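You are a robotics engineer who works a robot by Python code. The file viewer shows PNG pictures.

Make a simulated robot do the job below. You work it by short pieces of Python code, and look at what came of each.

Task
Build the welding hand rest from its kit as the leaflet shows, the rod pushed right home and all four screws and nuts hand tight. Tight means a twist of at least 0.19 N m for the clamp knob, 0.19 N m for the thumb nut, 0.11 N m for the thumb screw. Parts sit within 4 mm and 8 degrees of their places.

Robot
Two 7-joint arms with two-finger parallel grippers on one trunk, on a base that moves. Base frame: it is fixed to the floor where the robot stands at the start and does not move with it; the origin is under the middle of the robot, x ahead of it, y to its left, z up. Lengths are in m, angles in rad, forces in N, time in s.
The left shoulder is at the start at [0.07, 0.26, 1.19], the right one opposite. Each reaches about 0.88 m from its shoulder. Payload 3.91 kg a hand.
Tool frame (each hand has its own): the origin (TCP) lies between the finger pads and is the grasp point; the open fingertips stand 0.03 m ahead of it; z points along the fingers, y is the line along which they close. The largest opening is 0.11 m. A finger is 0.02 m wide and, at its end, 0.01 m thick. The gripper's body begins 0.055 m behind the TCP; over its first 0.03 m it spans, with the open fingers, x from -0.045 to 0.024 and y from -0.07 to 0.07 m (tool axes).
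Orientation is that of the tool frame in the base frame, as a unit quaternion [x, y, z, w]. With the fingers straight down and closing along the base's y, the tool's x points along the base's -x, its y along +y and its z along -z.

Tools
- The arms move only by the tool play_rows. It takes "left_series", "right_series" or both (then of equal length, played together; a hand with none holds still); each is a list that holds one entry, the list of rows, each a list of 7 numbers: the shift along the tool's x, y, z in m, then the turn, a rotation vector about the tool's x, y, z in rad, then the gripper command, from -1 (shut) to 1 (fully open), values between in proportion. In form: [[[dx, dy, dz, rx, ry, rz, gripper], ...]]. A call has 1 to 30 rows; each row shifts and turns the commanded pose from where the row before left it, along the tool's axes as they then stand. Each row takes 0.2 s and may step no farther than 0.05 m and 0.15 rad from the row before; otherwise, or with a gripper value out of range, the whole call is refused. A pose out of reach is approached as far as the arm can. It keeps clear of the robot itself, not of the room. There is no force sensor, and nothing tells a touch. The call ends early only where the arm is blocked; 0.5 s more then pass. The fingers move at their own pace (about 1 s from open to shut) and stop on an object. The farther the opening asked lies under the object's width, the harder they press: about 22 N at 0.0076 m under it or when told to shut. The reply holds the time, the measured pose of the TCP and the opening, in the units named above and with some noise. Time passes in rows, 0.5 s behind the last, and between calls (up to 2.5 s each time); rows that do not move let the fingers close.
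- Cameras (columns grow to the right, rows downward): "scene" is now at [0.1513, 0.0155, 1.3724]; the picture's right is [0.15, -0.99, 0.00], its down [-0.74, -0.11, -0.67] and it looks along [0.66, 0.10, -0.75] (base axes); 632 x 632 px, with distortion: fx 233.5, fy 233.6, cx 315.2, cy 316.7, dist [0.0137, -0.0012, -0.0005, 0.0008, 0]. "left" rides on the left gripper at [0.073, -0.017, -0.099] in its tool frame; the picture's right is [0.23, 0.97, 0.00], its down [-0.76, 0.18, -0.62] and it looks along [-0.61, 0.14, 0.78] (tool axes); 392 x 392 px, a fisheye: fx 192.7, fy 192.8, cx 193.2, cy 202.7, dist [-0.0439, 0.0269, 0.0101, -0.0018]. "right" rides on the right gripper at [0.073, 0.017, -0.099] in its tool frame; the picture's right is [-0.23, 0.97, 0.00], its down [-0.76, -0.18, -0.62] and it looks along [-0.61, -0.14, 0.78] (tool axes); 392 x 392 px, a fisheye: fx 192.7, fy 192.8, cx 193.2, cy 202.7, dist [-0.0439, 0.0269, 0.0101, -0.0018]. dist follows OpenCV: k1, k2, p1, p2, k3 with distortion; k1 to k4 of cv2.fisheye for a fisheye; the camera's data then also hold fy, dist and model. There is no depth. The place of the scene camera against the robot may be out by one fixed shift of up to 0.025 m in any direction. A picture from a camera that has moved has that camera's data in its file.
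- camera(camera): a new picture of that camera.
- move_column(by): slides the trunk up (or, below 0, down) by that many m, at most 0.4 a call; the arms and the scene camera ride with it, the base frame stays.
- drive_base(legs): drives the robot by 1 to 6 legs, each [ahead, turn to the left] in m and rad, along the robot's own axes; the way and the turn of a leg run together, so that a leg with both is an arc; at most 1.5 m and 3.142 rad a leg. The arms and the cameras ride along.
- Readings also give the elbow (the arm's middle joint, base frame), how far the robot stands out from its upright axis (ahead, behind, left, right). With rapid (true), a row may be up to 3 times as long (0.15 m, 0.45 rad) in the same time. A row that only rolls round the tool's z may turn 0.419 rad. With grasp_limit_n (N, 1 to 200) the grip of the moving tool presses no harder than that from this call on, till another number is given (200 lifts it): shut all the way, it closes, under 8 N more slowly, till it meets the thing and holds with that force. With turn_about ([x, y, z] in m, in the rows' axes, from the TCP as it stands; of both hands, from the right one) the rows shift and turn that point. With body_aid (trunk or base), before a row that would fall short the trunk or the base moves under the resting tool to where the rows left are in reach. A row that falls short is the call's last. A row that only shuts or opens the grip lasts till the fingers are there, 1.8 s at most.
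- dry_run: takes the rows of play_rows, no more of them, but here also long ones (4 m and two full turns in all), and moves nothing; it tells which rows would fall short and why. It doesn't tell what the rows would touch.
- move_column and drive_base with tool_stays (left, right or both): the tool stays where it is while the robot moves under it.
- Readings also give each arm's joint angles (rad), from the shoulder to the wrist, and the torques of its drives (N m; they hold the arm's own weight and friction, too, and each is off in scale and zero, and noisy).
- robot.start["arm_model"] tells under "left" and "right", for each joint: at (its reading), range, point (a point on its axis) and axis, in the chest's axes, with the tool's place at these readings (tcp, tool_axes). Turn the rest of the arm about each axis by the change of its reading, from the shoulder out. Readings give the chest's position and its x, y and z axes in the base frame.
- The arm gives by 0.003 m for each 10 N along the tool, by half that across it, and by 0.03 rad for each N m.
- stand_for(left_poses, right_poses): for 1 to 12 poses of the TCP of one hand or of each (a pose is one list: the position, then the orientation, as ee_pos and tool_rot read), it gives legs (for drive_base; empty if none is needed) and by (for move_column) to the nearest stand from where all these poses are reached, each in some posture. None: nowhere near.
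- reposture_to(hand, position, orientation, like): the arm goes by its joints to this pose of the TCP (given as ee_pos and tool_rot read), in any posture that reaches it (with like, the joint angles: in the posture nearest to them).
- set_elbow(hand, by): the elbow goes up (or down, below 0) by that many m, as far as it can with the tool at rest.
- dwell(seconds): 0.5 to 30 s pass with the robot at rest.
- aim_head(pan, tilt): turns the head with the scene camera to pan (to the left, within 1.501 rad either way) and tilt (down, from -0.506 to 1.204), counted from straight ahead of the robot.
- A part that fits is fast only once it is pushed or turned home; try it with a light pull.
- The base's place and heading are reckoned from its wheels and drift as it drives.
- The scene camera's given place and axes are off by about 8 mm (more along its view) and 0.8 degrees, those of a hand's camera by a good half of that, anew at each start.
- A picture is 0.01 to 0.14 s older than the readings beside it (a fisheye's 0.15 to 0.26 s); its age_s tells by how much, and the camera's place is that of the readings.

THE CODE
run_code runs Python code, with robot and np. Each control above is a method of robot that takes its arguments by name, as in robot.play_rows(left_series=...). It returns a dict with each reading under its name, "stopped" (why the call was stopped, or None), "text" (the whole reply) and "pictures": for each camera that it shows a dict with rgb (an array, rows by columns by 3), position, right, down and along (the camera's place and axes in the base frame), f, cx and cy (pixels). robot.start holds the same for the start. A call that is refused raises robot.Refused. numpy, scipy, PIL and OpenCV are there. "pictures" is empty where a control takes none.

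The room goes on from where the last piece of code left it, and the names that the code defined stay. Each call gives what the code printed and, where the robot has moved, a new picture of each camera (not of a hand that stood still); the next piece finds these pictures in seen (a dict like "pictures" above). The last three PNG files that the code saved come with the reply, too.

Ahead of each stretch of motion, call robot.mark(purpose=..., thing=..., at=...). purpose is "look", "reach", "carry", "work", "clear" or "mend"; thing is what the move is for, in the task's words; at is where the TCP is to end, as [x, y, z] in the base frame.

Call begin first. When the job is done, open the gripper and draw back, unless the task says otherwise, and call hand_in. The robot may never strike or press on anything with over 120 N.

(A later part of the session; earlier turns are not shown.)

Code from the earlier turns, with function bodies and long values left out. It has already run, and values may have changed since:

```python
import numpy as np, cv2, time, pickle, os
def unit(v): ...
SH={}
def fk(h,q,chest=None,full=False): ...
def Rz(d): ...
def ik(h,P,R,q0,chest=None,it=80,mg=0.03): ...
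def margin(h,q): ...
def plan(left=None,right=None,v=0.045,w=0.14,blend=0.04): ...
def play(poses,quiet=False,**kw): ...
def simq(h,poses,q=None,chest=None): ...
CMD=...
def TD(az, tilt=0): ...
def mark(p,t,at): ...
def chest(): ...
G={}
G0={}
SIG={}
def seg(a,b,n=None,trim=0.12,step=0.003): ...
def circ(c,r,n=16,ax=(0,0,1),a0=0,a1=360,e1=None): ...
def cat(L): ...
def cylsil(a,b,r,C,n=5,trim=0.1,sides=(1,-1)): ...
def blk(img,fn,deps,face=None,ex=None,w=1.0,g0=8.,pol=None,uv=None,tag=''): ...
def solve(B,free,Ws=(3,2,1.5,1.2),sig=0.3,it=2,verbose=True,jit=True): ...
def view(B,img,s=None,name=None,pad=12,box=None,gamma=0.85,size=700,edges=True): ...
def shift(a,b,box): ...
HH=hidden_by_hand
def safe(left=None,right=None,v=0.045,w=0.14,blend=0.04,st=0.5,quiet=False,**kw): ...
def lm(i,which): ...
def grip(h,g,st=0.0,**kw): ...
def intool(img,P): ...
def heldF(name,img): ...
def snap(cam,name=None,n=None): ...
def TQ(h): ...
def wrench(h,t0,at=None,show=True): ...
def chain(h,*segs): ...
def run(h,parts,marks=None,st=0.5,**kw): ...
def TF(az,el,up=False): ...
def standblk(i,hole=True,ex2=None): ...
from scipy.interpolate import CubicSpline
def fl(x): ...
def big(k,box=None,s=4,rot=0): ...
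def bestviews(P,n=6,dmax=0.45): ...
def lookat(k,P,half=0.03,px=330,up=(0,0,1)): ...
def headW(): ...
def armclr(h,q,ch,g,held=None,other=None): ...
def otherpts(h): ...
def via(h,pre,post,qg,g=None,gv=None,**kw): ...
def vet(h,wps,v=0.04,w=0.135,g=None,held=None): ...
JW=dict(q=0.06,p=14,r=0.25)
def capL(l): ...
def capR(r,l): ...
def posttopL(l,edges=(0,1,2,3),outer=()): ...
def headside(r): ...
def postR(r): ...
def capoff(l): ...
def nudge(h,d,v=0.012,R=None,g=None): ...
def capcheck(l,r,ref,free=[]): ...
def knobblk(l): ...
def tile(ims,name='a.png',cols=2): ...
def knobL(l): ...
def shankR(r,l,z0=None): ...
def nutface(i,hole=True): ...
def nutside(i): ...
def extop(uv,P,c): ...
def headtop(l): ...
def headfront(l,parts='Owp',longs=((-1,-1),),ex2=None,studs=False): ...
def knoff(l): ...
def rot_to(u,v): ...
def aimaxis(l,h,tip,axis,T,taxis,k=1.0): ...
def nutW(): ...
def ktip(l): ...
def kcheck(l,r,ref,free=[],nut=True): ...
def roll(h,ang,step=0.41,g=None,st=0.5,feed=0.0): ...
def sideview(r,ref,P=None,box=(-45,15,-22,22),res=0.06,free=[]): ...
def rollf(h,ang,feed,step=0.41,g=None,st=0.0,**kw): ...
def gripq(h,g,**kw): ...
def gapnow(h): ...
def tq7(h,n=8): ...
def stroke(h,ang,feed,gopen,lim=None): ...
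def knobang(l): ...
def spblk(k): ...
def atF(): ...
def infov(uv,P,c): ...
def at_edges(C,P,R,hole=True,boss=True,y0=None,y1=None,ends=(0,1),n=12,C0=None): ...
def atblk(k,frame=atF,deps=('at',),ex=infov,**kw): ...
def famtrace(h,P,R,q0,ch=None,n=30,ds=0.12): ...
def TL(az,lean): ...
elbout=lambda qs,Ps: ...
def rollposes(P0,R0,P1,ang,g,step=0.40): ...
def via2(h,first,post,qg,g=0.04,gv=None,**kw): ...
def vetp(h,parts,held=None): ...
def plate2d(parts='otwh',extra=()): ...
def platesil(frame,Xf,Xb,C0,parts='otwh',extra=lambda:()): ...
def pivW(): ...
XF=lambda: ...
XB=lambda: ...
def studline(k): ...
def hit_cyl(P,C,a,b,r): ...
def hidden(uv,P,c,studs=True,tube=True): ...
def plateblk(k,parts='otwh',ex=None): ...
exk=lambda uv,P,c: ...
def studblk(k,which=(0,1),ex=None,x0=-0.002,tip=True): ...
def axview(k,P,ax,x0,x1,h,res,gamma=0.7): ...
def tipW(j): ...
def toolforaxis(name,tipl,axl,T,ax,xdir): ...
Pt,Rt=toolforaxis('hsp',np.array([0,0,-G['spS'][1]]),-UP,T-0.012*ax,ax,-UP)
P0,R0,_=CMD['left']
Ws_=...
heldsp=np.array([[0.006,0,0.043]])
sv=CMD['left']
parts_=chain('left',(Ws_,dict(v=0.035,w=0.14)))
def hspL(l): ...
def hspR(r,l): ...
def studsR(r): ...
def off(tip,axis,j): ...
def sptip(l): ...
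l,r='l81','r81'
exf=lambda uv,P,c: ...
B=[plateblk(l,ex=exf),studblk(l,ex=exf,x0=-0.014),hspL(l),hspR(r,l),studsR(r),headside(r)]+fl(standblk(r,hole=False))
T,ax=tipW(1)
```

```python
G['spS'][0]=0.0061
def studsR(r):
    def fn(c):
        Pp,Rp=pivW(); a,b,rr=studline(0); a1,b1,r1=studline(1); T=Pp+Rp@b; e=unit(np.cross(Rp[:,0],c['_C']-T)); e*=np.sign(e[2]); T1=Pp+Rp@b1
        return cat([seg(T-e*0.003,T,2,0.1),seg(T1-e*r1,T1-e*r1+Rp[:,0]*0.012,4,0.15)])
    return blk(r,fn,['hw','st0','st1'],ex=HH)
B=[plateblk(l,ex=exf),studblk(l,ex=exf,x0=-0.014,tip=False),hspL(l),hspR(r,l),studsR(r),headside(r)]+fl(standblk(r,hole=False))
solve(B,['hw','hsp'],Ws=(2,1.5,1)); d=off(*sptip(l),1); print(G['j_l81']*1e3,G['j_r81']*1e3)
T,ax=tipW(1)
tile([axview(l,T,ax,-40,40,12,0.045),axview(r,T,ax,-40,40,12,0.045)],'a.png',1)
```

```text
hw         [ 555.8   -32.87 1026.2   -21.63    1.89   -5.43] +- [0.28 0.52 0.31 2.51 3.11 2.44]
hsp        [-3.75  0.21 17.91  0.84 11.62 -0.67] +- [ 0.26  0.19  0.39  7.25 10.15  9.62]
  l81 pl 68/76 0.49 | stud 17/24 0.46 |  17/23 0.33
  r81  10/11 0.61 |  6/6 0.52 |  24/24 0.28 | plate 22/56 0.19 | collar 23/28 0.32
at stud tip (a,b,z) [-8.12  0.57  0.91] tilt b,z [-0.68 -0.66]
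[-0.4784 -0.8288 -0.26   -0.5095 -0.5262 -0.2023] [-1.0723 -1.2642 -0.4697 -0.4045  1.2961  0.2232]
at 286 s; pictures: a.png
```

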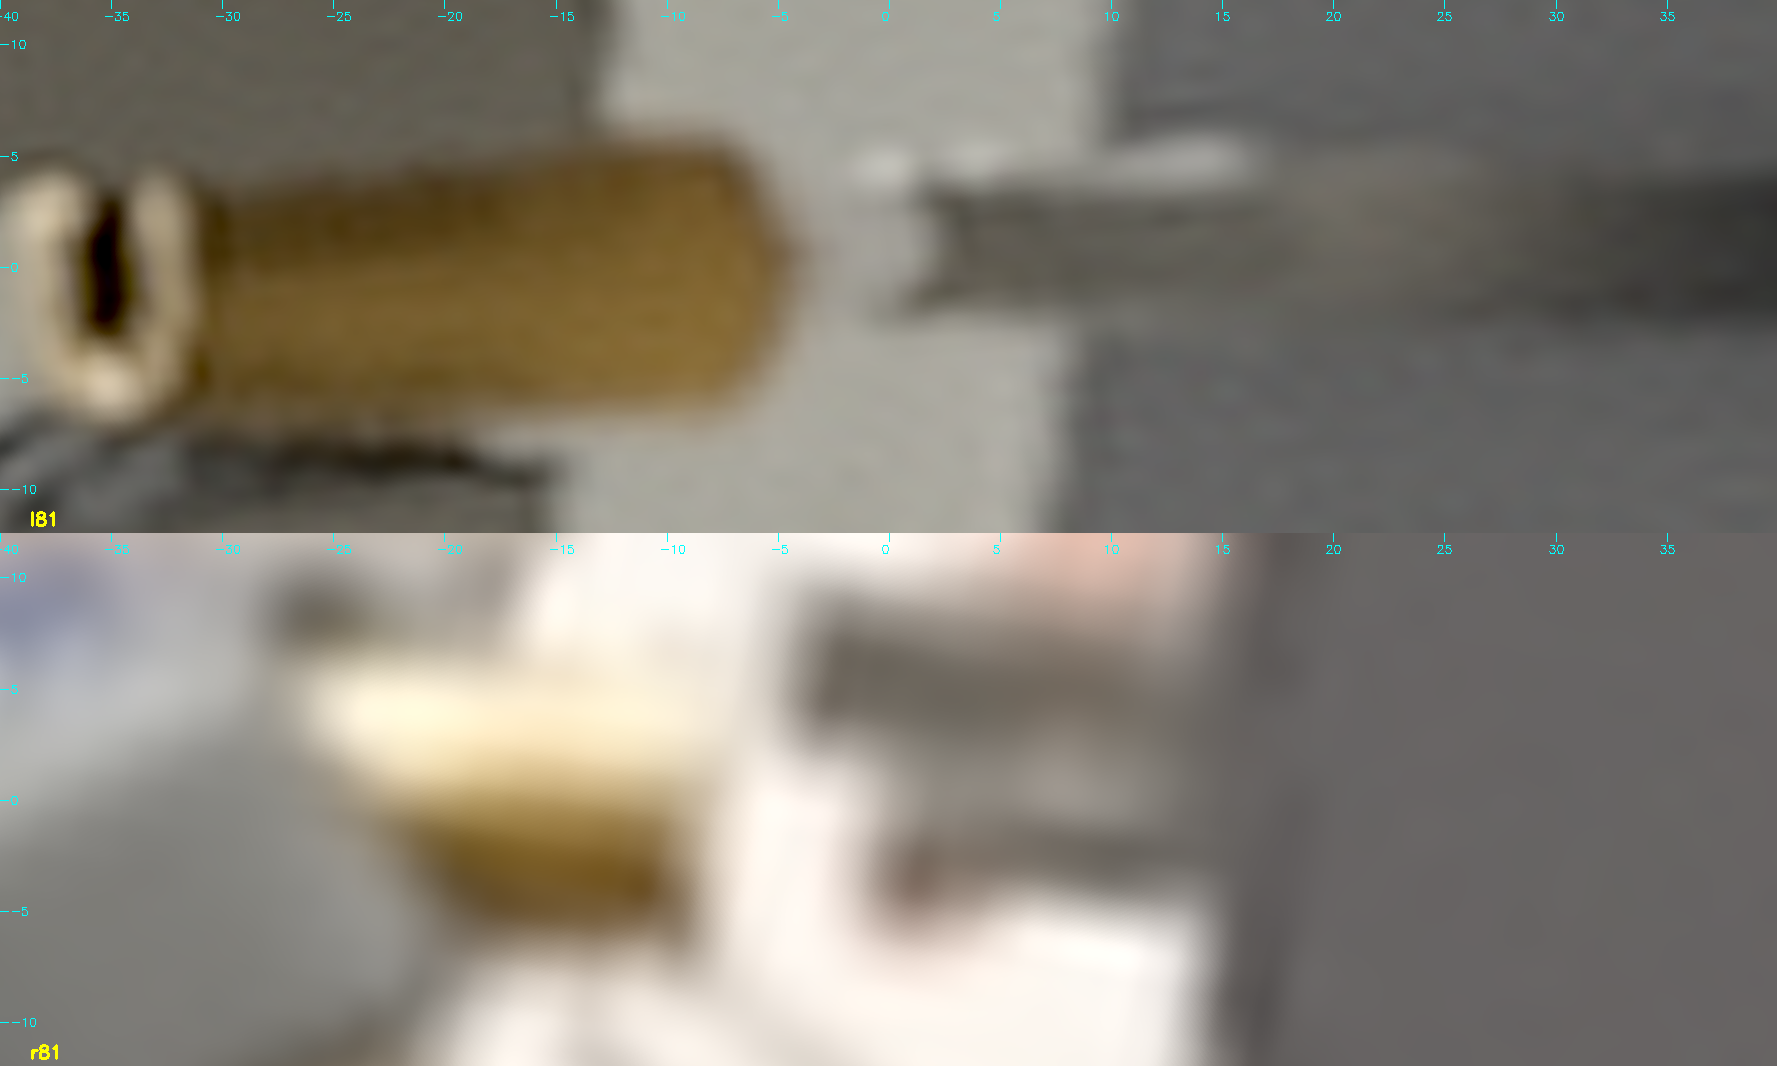

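```python
Ph,Rh=headW()
nudge('left',Rh@np.array([6.5,-0.9,-0.4])/1000,v=0.006)
def spcheck(l,r,ref,free=[]):
    snap('left',l);snap('right',r)
    B=[plateblk(l,ex=exf),studblk(l,ex=exf,x0=-0.014,tip=False,which=(0,)),hspR(r,l),headside(r)]+fl(standblk(r,hole=False))
    G['j_'+l]=G['j_'+ref[0]].copy();G['j_'+r]=G['j_'+ref[1]].copy()
    solve(B,free,Ws=(3,2,1.5,1)); d=off(*sptip(l),1); T,ax=tipW(1)
    tile([axview(l,T,ax,-35,50,12,0.045),axview(r,T,ax,-35,50,12,0.045)],'a.png',1); return d
d=spcheck('l82','r82',('l81','r81'))
```

```text
left P [0.4893 0.0589 1.0605] err mm [ 0.9 -0.8  1.8] (read [0.6 0.7 0.2] ) rot err deg [-0.02  0.11  0.05] gap 0.0122 
   q [-0.24  0.17 -0.6   1.7   1.04  0.56  0.17] tq [3.52 0.77 1.81 8.16 0.2  0.76 0.01]
  l82 pl 65/76 0.47 | stud 7/12 0.27
  r82  11/11 0.81 |  24/24 0.24 | plate 22/56 0.20 | collar 21/28 0.31
at stud tip (a,b,z) [-3.59 -0.28 -0.09] tilt b,z [-0.7  -0.65]
at 287 s; pictures: scene, left, a.png
```

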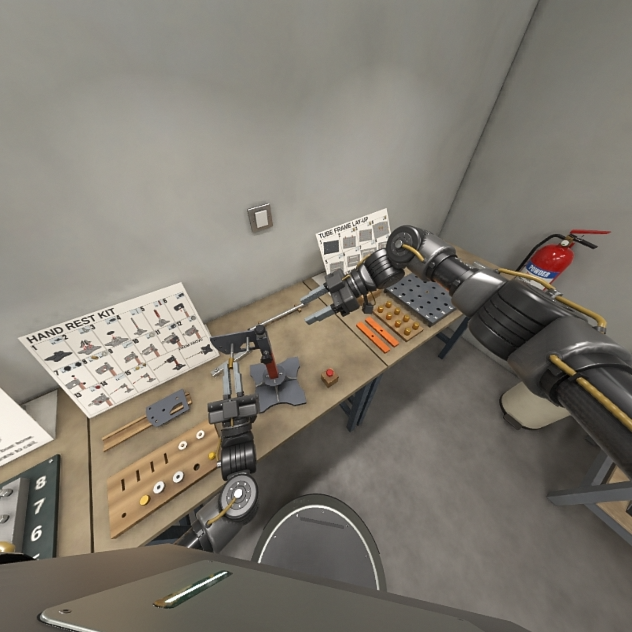

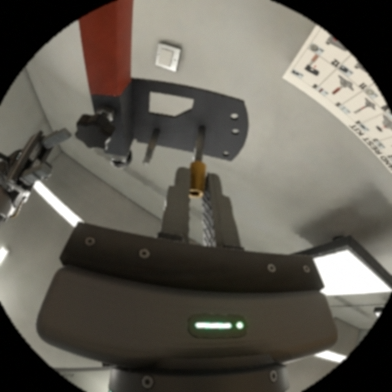

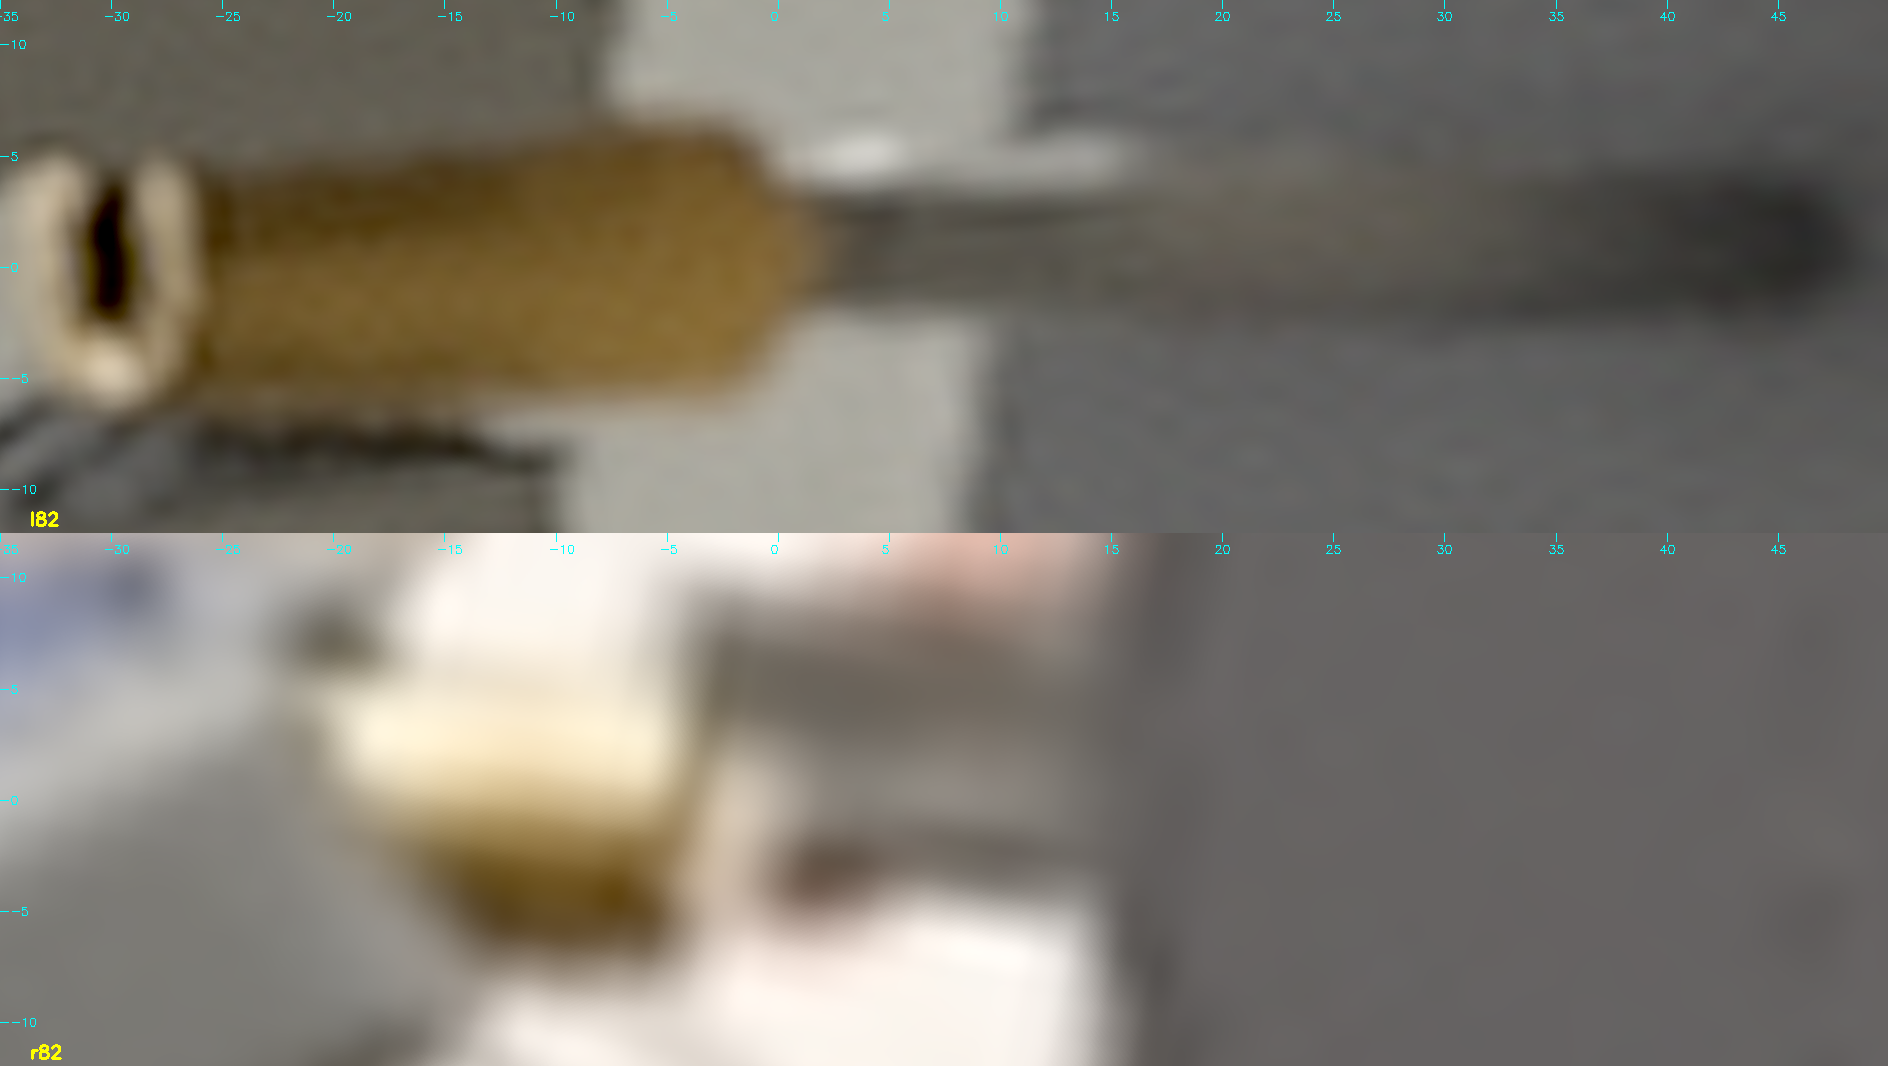

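```python
t0=TQ('left'); T,ax=tipW(1)
P=CMD['left'][0]
mark('work','brass spacer',P+ax*0.047)
safe(left=[(P+Rh@np.array([2,-0.4,0.5])/1000,None,None,0.0005),(P+Rh@np.array([7,-0.4,0.5])/1000,None,None)],v=0.003); wrench('left',t0,T)
d=spcheck('l83','r83',('l82','r82'))
```

```text
left P [0.4961 0.0597 1.0606] err mm [0.7 1.  1.5] (read [ 0.5 -1.3  0.5] ) rot err deg [ 0.03  0.11 -0.03] gap 0.0122 
   q [-0.23  0.17 -0.6   1.69  1.04  0.55  0.17] tq [ 3.49  1.41  2.06  8.26  0.37  0.78 -0.01]
   push N [0.1 0.6 0.2] Nm [ 0.02 -0.   -0.  ] dtq [-0.03  0.64  0.25  0.1   0.17  0.02 -0.02]
  l83 pl 63/76 0.49 | stud 10/12 0.20
  r83  6/11 0.82 |  24/24 0.28 | plate 22/56 0.22 | collar 23/28 0.23
at stud tip (a,b,z) [ 4.07 -0.59 -0.06] tilt b,z [-0.78 -0.6 ]
at 289 s; pictures: scene, left, a.png
```

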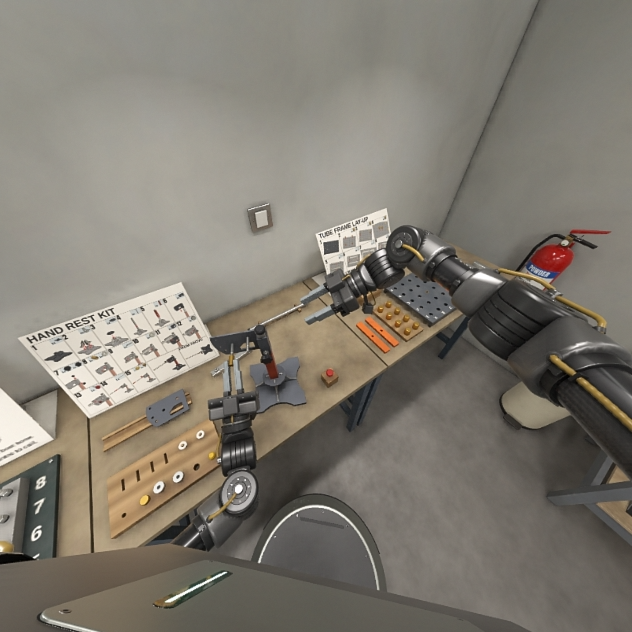

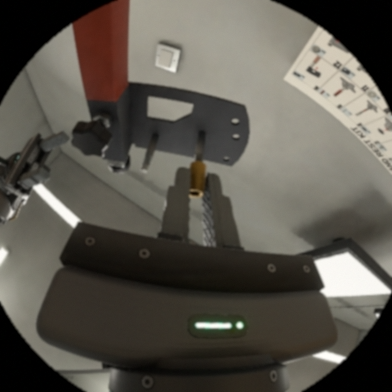

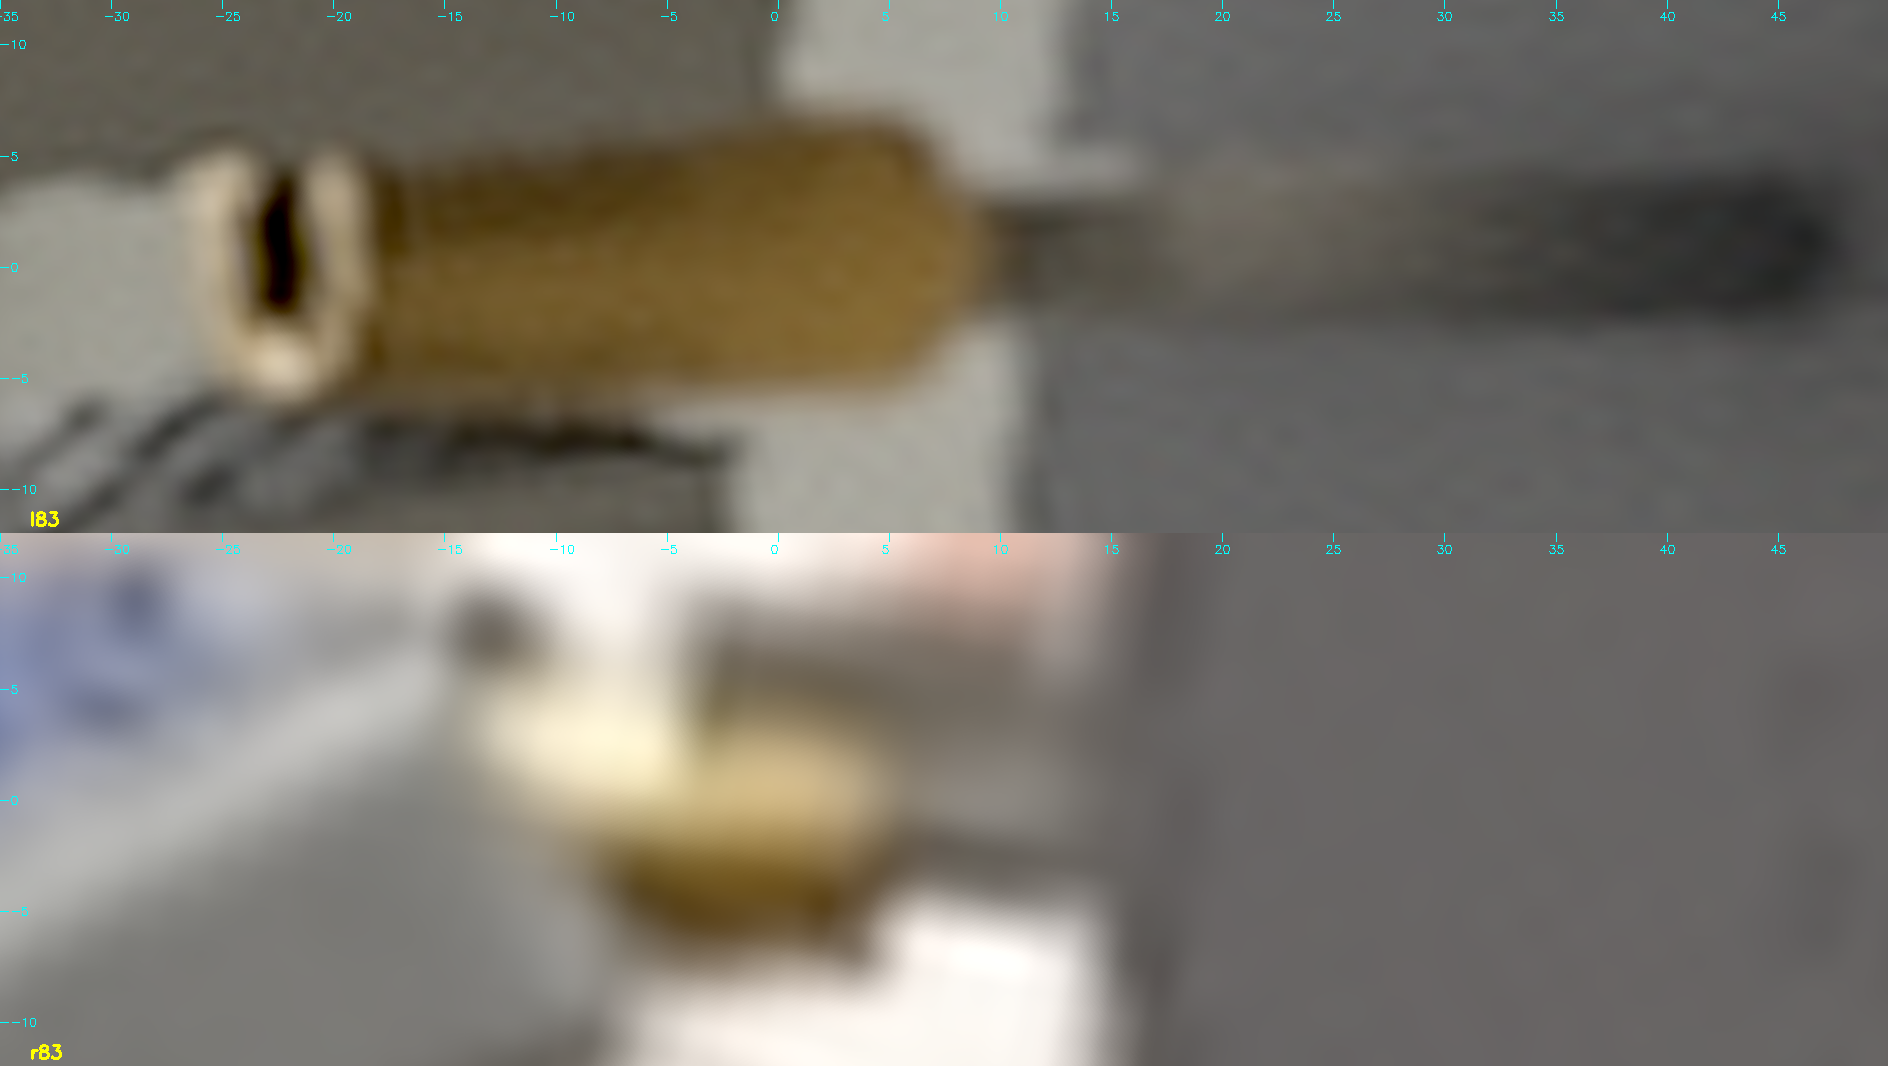

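```python
nudge('left',ax*0.037+Rh[:,2]*0.0003,v=0.009); wrench('left',t0,T+ax*0.03)
snap('left','l84');snap('right','r84')
l,r='l84','r84'
B=[plateblk(l,ex=exf),studblk(l,ex=exf,x0=-0.014,tip=False,which=(0,)),headside(r)]+fl(standblk(r,hole=False))
G['j_'+l]=G['j_l83'].copy();G['j_'+r]=G['j_r83'].copy()
solve(B,[],Ws=(3,2,1.5,1)); d=off(*sptip(l),1)
tile([view(B,l,box=(80,80,280,220),size=1200)],'a.png',1)
```

```text
left P [0.5328 0.056  1.0594] err mm [0.7 1.3 0. ] (read [ 1.4  1.6 -0.4] ) rot err deg [ 0.03  0.2  -0.01] gap 0.0122 
   q [-0.16  0.18 -0.56  1.63  1.    0.51  0.2 ] tq [ 6.39  1.3   3.39  8.65  0.69  1.01 -0.03]
   push N [3.5 1.2 2.9] Nm [ 0.02 -0.05  0.02] dtq [ 2.87  0.53  1.58  0.49  0.49  0.25 -0.04]
  l84 pl 53/76 0.53 | stud 10/12 0.42
  r84  23/24 0.31 | plate 14/56 0.27 | collar 22/28 0.23
at stud tip (a,b,z) [42.05  0.01  1.  ] tilt b,z [-0.83 -0.7 ]
at 291 s; pictures: scene, left, a.png
```

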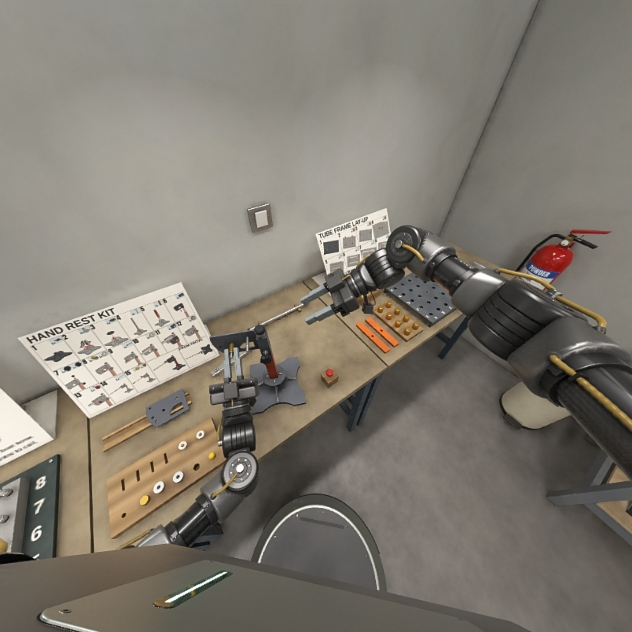

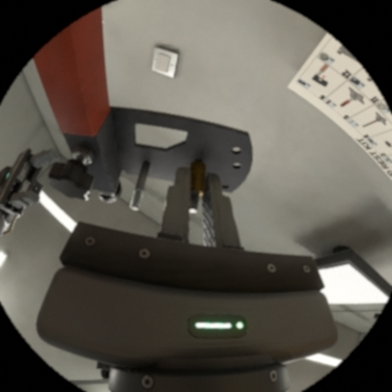

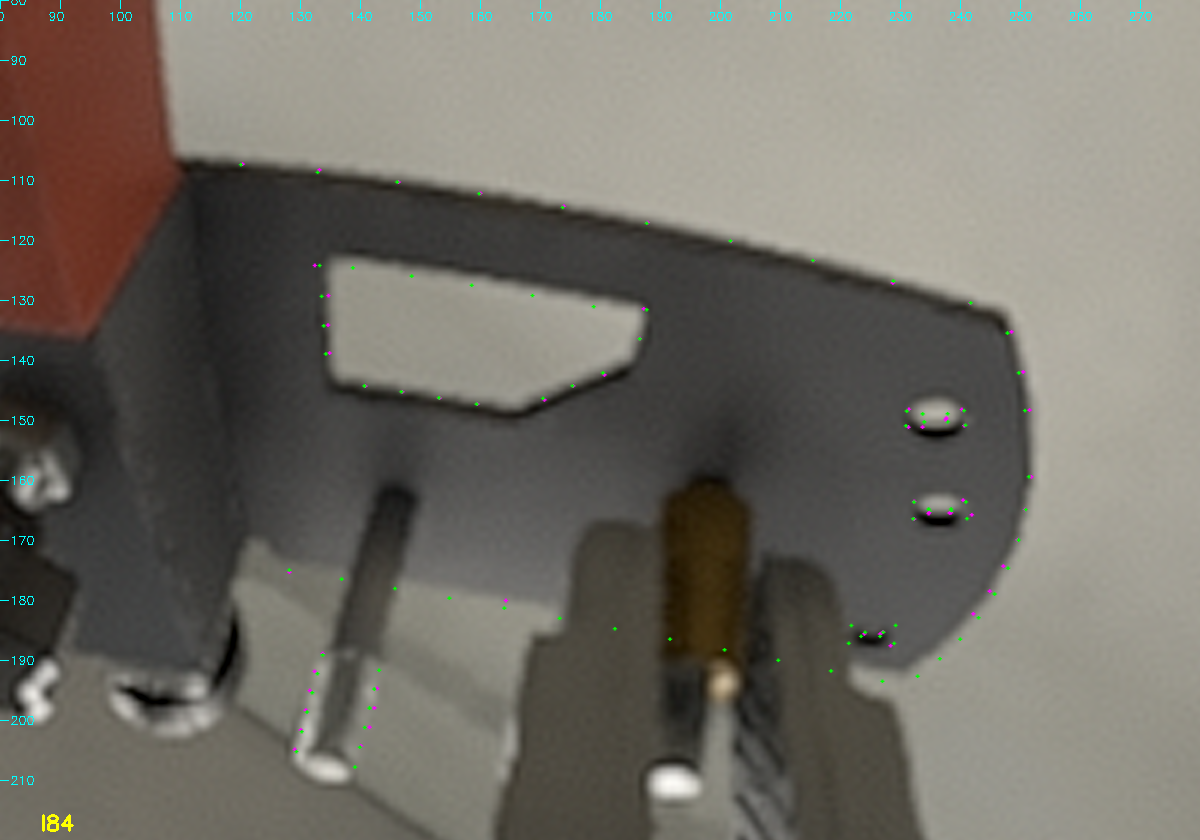

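```python
snap('scene','s84')
tile([big(k,(130,0,240,150),6) for k in('r83','r84')],'a.png',2)
tile([big(k,(200,315,320,425),8) for k in('s59','s84')],'b.png',2)
print(shift(SH['r83']['rgb'],SH['r84']['rgb'],(135,0,225,42)) if False else '')
for box in [(135,0,225,42),(172,42,205,80),(180,85,200,150),(60,30,130,75)]:
    try: print(box,shift(SH['r83'],SH['r84'],box))
    except Exception as e:
        print(box,shift(SH['r83']['rgb'],SH['r84']['rgb'],box))
```

```text
(135, 0, 225, 42) [0.1178 0.1718]
(172, 42, 205, 80) [0.1494 0.0894]
(180, 85, 200, 150) [ 0.2283 -0.0301]
(60, 30, 130, 75) [0.1479 0.0518]
at 291 s; pictures: a.png, b.png
```

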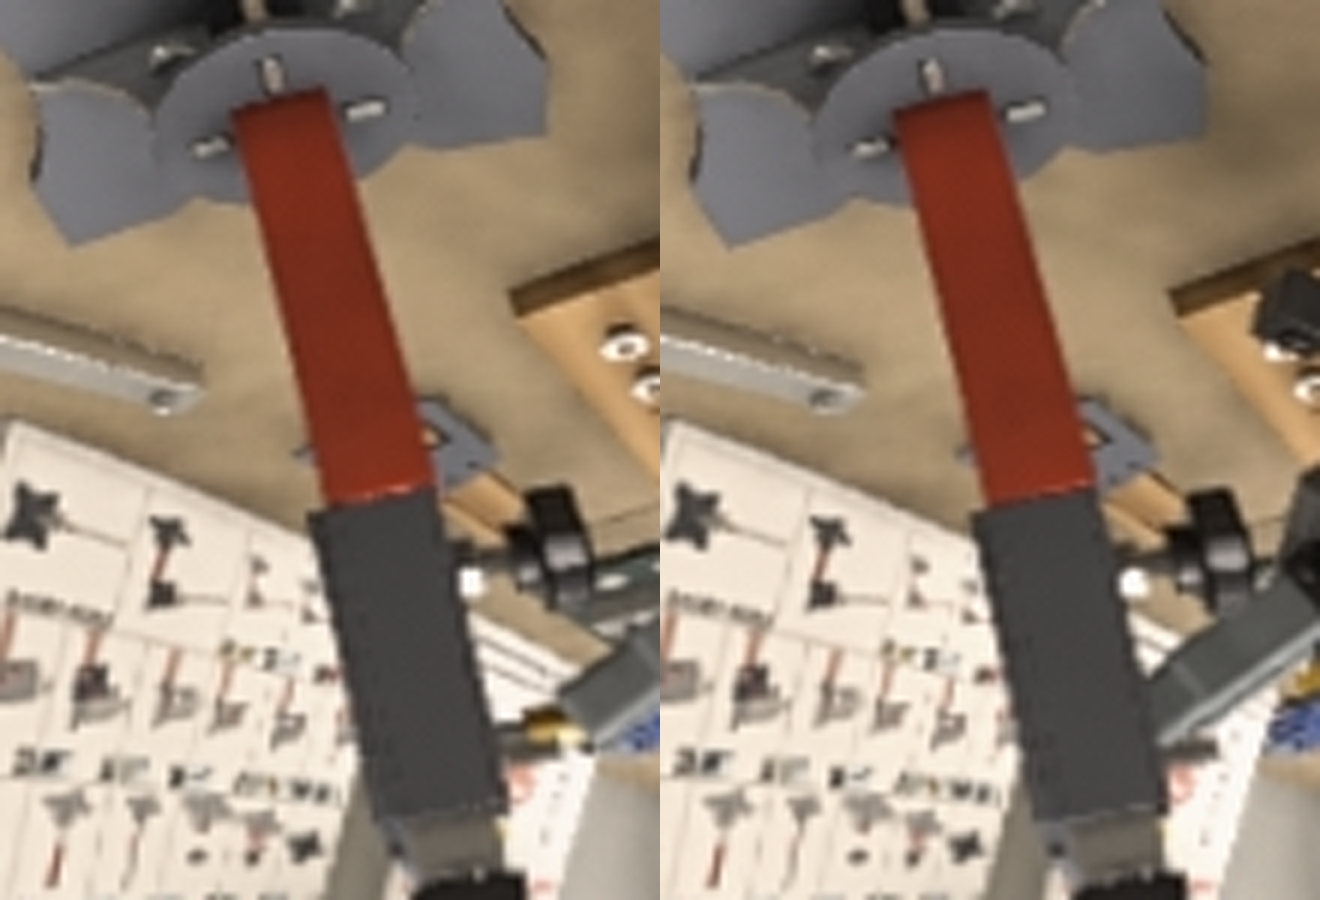

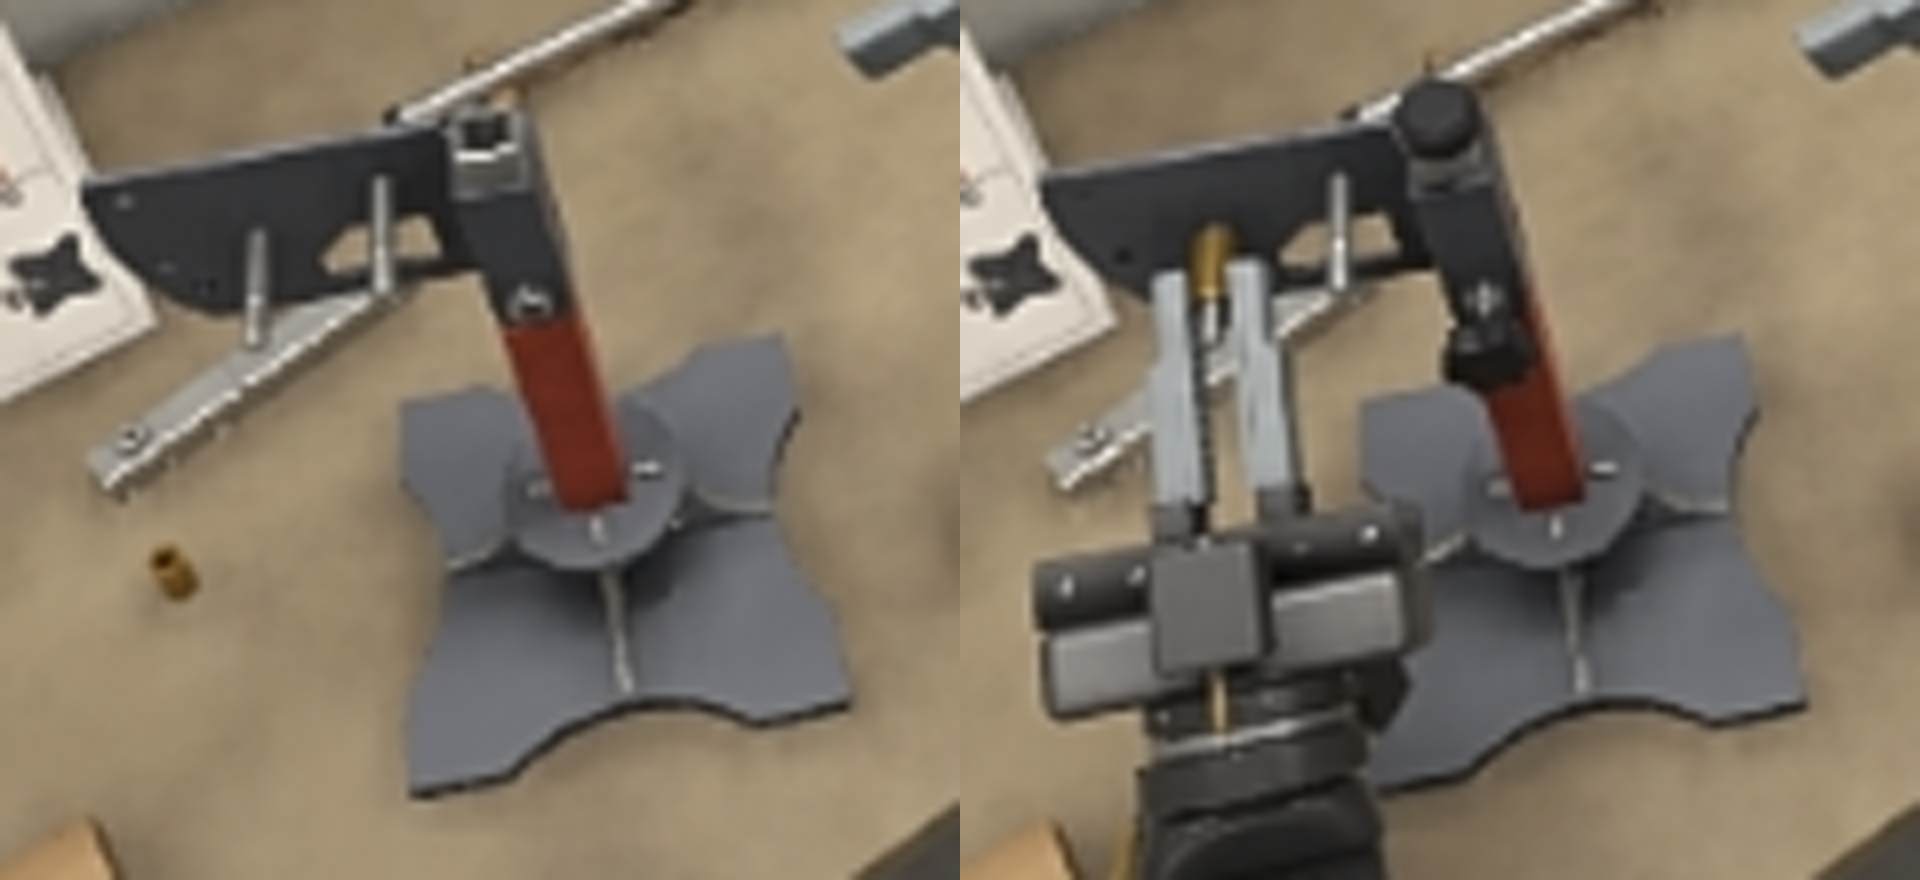

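```python
wB=G['washB'].copy(); print(wB)
tile([lookat(k,wB,0.022) for d,k,uv in bestviews(wB,12)],'a.png',6)
P0,R0,_=CMD['left']; P1=P0+ax*0.002
sv=CMD['left']; CMD['left']=(P1,R0,0.024)
for az in(174,130,90):
    Rw=TD(az); Pg=wB+[0,0,0.0245]
    W=[(P1-ax*0.05-[0,0,0.004],R0,0.026),(np.array([0.455,0.10,1.02]),TF(-6,-5)@Rz((174-az)*0.3),0.034),(np.array([0.452,0.17,0.945]),TF(-6,-50)@Rz((174-az)*0.7),0.036),(Pg+[0,0,0.028],Rw,0.036)]
    parts_=chain('left',(W,dict(v=0.04,w=0.145))); print(az); vetp('left',parts_+[[(Pg,Rw,0.034)]])
CMD['left']=sv
```

```text
[0.4514 0.21   0.8508]
174
18 rows dry run (18 rows, every 1): left hand would fall short: row 14 (row 14: the arm would meet the robot's body; short by 0.011 m and 0.14 rad; another posture of the arm reaches the last pose; with body_aid the robot looks for a place from which the rows are in reach) | end [ 0.21  0.92 -0.71  1.84 -1.33 -0.73  2.4 ] min margin 0.03 clr [-0.01  0.02  0.03  0.04  0.05  0.06  0.06  0.06  0.07  0.07  0.06  0.05  0.04  0.03  0.02  0.02  0.01 -0.01]
130
19 rows dry ok | end [ 0.21  0.92 -0.71  1.84 -1.33 -0.73  1.63] min margin 0.03 clr [-0.01  0.02  0.03  0.04  0.05  0.05  0.05  0.05  0.06  0.06  0.06  0.05  0.04  0.03  0.02  0.02  0.02  0.01 -0.01]
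90
21 rows dry ok | end [ 0.21  0.92 -0.71  1.84 -1.33 -0.73  0.93] min margin 0.03 clr [-0.01  0.02  0.03  0.04  0.04  0.05  0.05  0.05  0.06  0.06  0.07  0.06  0.05  0.04  0.03  0.03  0.02  0.02  0.01  0.01 -0.01]
at 291 s; pictures: scene, a.png
```

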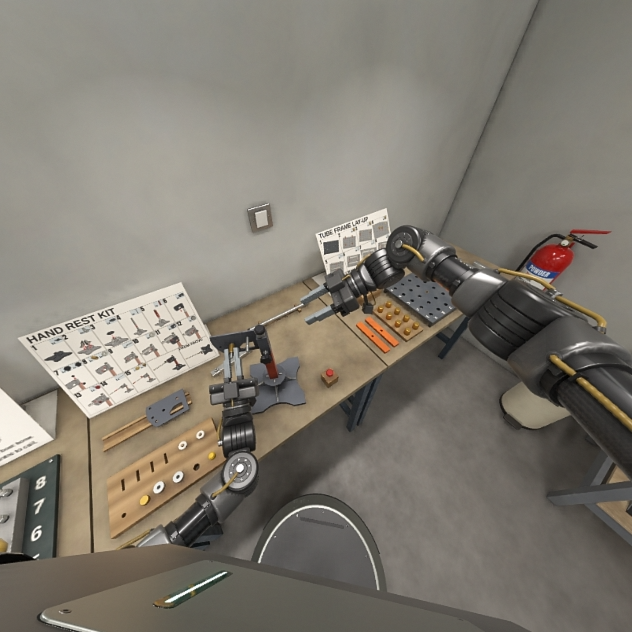

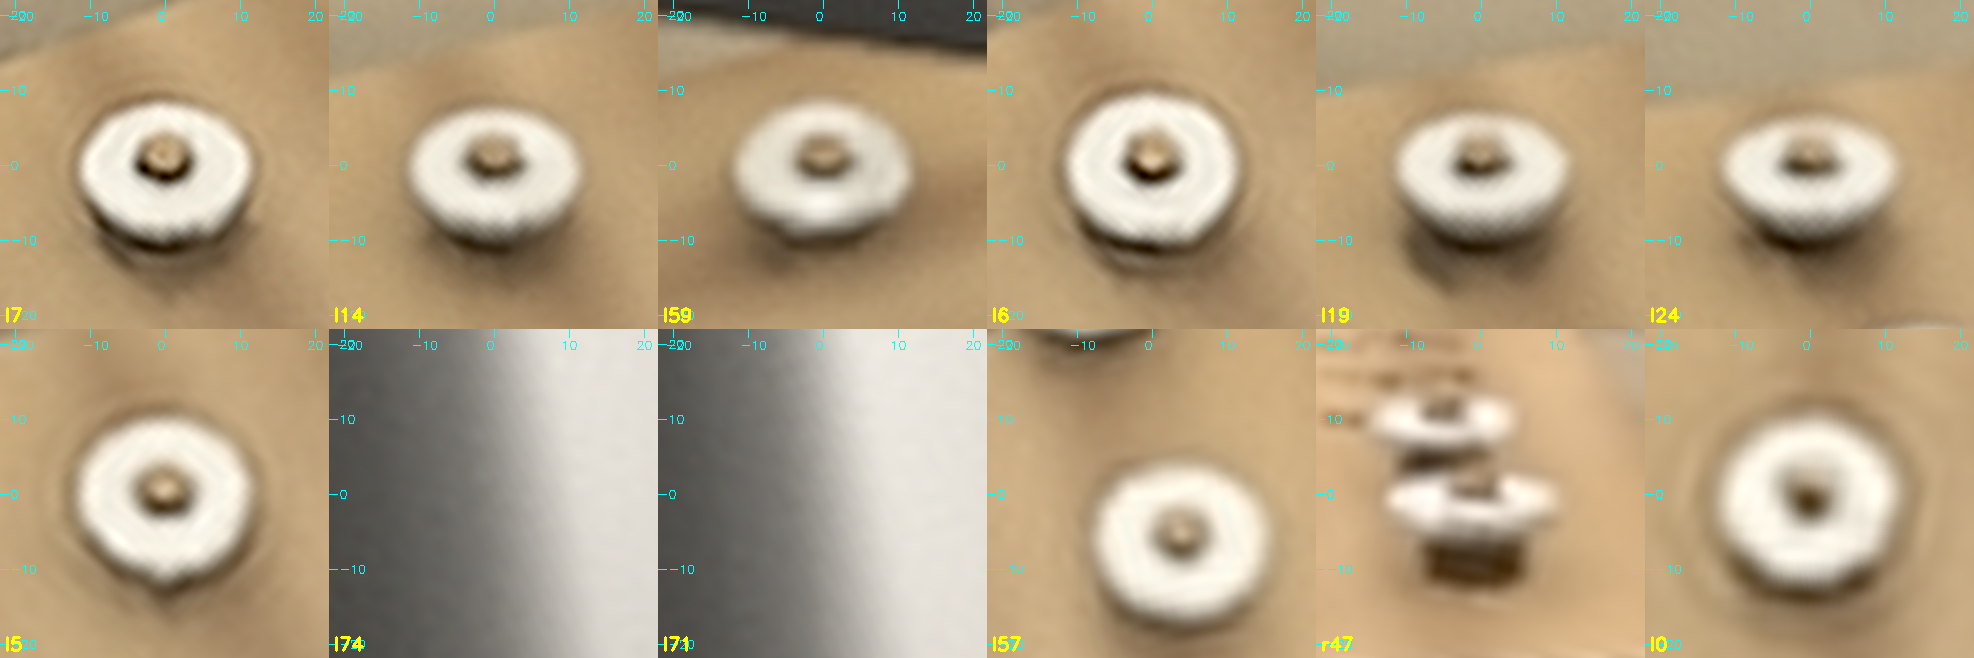

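```python
def jplan(h,qa,qb,g=0.05,held=None,need=0.04,da=None,db=None,nv=2,other='auto',ch=None,extra=None,show=True,mm=0.2,init=None):
    ch=ch or chest(); other=otherpts(h) if isinstance(other,str) else other
    N=18; t=np.linspace(0,1,N)
    ca=armclr(h,qa,ch,g,held,other)[0]; cb=armclr(h,qb,ch,g,held,other)[0]
    nd=np.minimum(need,np.minimum(ca+0.35*t,cb+0.35*(1-t)))
    ma=np.minimum(np.minimum(margin(h,qa),margin(h,qb)),mm)
    def basis(n): return CubicSpline(np.linspace(0,1,nv+2),np.eye(nv+2),bc_type='natural')(np.linspace(0,1,n))
    Bm=basis(N)
    from scipy.optimize import least_squares
    def resid(x):
        qs=Bm@np.vstack([qa,x.reshape(-1,7),qb]); E=[armclr(h,q,ch,g,held,other) for q in qs]; c=np.array([e[0] for e in E]); Ps=np.array([e[1] for e in E])
        dR=np.diff(np.array([e[2] for e in E]),axis=0)/1.414; m=np.array([margin(h,q) for q in qs]); dP=np.diff(Ps,axis=0); s=np.sqrt(N-1)
        r=[70*np.maximum(nd-c,0),15*np.maximum(ma-m,0).ravel(),s*np.sqrt(JW['q'])*np.diff(qs,axis=0).ravel(),s*np.sqrt(JW['p'])*dP.ravel(),s*np.sqrt(JW['r'])*dR.ravel()]
        if da is not None: r.append(0.6*(unit(dP[0])-da))
        if db is not None: r.append(0.6*(unit(dP[-1])-db))
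        if extra: r.append(extra(qs,Ps))
        return np.concatenate(r)
    x0=np.vstack([qa+(qb-qa)*k/(nv+1) for k in range(1,nv+1)])
    if init is not None:
        for k,P in enumerate(init):
            x0[k]=ik(h,np.array(P,float),fk(h,x0[k],ch)[1],x0[k],ch)[0]
    o=least_squares(resid,x0.ravel(),max_nfev=25,x_scale=0.3)
    qs=basis(17)@np.vstack([qa,o.x.reshape(-1,7),qb]); E=[armclr(h,q,ch,g,held,other) for q in qs]
    if show:
        for q,e in list(zip(qs,E))[::2]: print('  ',np.round(q,2),'m %.2f clr %.3f'%(margin(h,q).min(),e[0]),np.round(e[1],3),np.round(e[2][:,2],2))
    return [(e[1],e[2]) for e in E]
CMD['left']=(P1,R0,0.024)
Rw=TD(120); Pg=wB+[0,0,0.0245]
pre=[(P1-ax*0.045-[0,0,0.004],R0,0.026)]
post=[(Pg+[0,0,0.06],Rw,0.036),(Pg+[0,0,0.028],Rw,0.036)]
W=via('left',pre,post,[0.5,1.0,-1.3,2.0,-1.1,-0.7,1.5],g=0.035,need=0.035,init=[(0.43,0.09,1.02),(0.44,0.17,0.97)])
pl=vet('left',W,w=0.145); print(np.round(simq('left',pl)[::2],2))
CMD['left']=sv
```

```text
[-0.25  0.17 -0.59  1.68  1.04  0.58  0.18] m 0.42 clr 0.011 [0.489 0.059 1.055] [ 0.89 -0.1   0.45]
   [-0.24  0.49 -0.93  1.81  1.19  0.37  0.27] m 0.27 clr 0.036 [0.461 0.076 1.04 ] [ 0.89 -0.34  0.31]
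   [-0.17  0.79 -1.23  1.93  1.23  0.15  0.38] m 0.23 clr 0.038 [0.441 0.107 1.014] [ 0.83 -0.55  0.06]
   [ 0.02  1.06 -1.48  2.04  1.06 -0.06  0.55] m 0.41 clr 0.050 [0.444 0.127 0.995] [ 0.68 -0.69 -0.24]
   [ 0.32  1.26 -1.64  2.12  0.66 -0.27  0.78] m 0.39 clr 0.077 [0.457 0.143 0.985] [ 0.48 -0.69 -0.53]
   [ 0.64  1.37 -1.75  2.18  0.16 -0.44  1.05] m 0.34 clr 0.089 [0.465 0.174 0.979] [ 0.33 -0.55 -0.77]
   [ 0.87  1.36 -1.8   2.17 -0.29 -0.53  1.32] m 0.34 clr 0.075 [0.462 0.2   0.967] [ 0.22 -0.37 -0.91]
   [ 0.99  1.25 -1.83  2.13 -0.66 -0.55  1.57] m 0.38 clr 0.056 [0.454 0.209 0.948] [ 0.09 -0.19 -0.98]
   [ 1.06  1.09 -1.84  2.06 -1.   -0.53  1.82] m 0.45 clr 0.045 [0.451 0.21  0.935] [ 0. -0. -1.]
20 rows dry ok | end [ 0.35  1.   -0.88  1.94 -1.34 -0.66  1.61] min margin 0.08 clr [-0.01  0.02  0.03  0.04  0.03  0.04  0.04  0.05  0.05  0.06  0.07  0.09  0.09  0.09  0.08  0.07  0.05  0.05  0.03  0.01]
[[-0.19  0.17 -0.57  1.65  1.02  0.54  0.19  0.  ]
 [-0.32  0.3  -0.64  1.79  0.96  0.49  0.18  0.  ]
 [-0.43  0.52 -0.67  1.91  0.85  0.34  0.23  0.  ]
 [-0.49  0.73 -0.68  2.    0.72  0.16  0.33  0.  ]
 [-0.48  0.94 -0.68  2.07  0.55 -0.03  0.49  0.  ]
 [-0.39  1.13 -0.69  2.13  0.31 -0.23  0.69  0.  ]
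 [-0.24  1.28 -0.7   2.17 -0.02 -0.41  0.94  0.  ]
 [-0.04  1.31 -0.72  2.18 -0.49 -0.53  1.23  0.  ]
 [ 0.22  1.17 -0.78  2.11 -1.07 -0.59  1.52  0.  ]
 [ 0.37  1.01 -0.88  1.98 -1.39 -0.65  1.66  0.  ]]
at 291 s; pictures: scene
```

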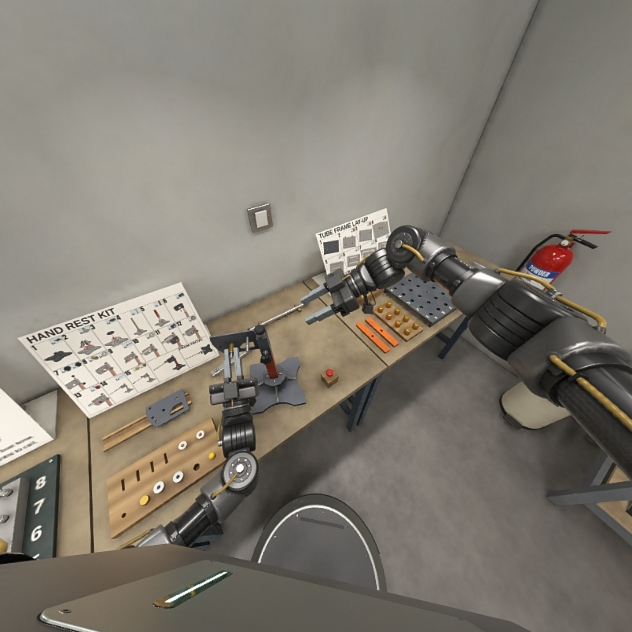

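```python
play({'left':[(P1,R0,0.0)]},quiet=True); wrench('left',t0,T+ax*0.03)
mark('clear','brass spacer',pre[0][0])
gripq('left',0.024)
pl=plan(left=W,v=0.04,w=0.145)['left']
run('left',[pl[:3],pl[3:]],{1:('reach','nylon washer',Pg)})
snap('left','l85');snap('right','r85');snap('scene','s85')
B=lm('l85',['nutA','nutB','washA','washB'])
solve(B,[],Ws=(3,2,1.2,1)); print(intool('l85',wB)*1000)
tile([view(B,'l85',box=(90,60,330,260),size=1000),big('s85',(200,315,320,425),8)],'a.png',2)
```

```text
push N [ 5.2 -0.3  3.3] Nm [ 0.04 -0.04  0.06] dtq [ 3.75  0.48  1.39  0.71  0.18  0.17 -0.07]
left P [0.4522 0.21   0.9033] err mm [ 0.8 -0.   0. ] (read [ 1.2 -0.4 -0.9] ) rot err deg [-0.36  0.01  0.15] gap 0.0363 
   q [ 0.49  1.04 -1.09  1.94 -1.23 -0.62  1.64] tq [11.05  8.81  8.35  4.39 -0.05  0.07  0.  ]
  l85 nutA 8/16 0.17 | nutB 16/16 0.16 | washA 16/16 0.27 | washB 16/16 0.27
[ 1.0332 -2.5456 52.6567]
at 298 s; pictures: scene, left, a.png
```

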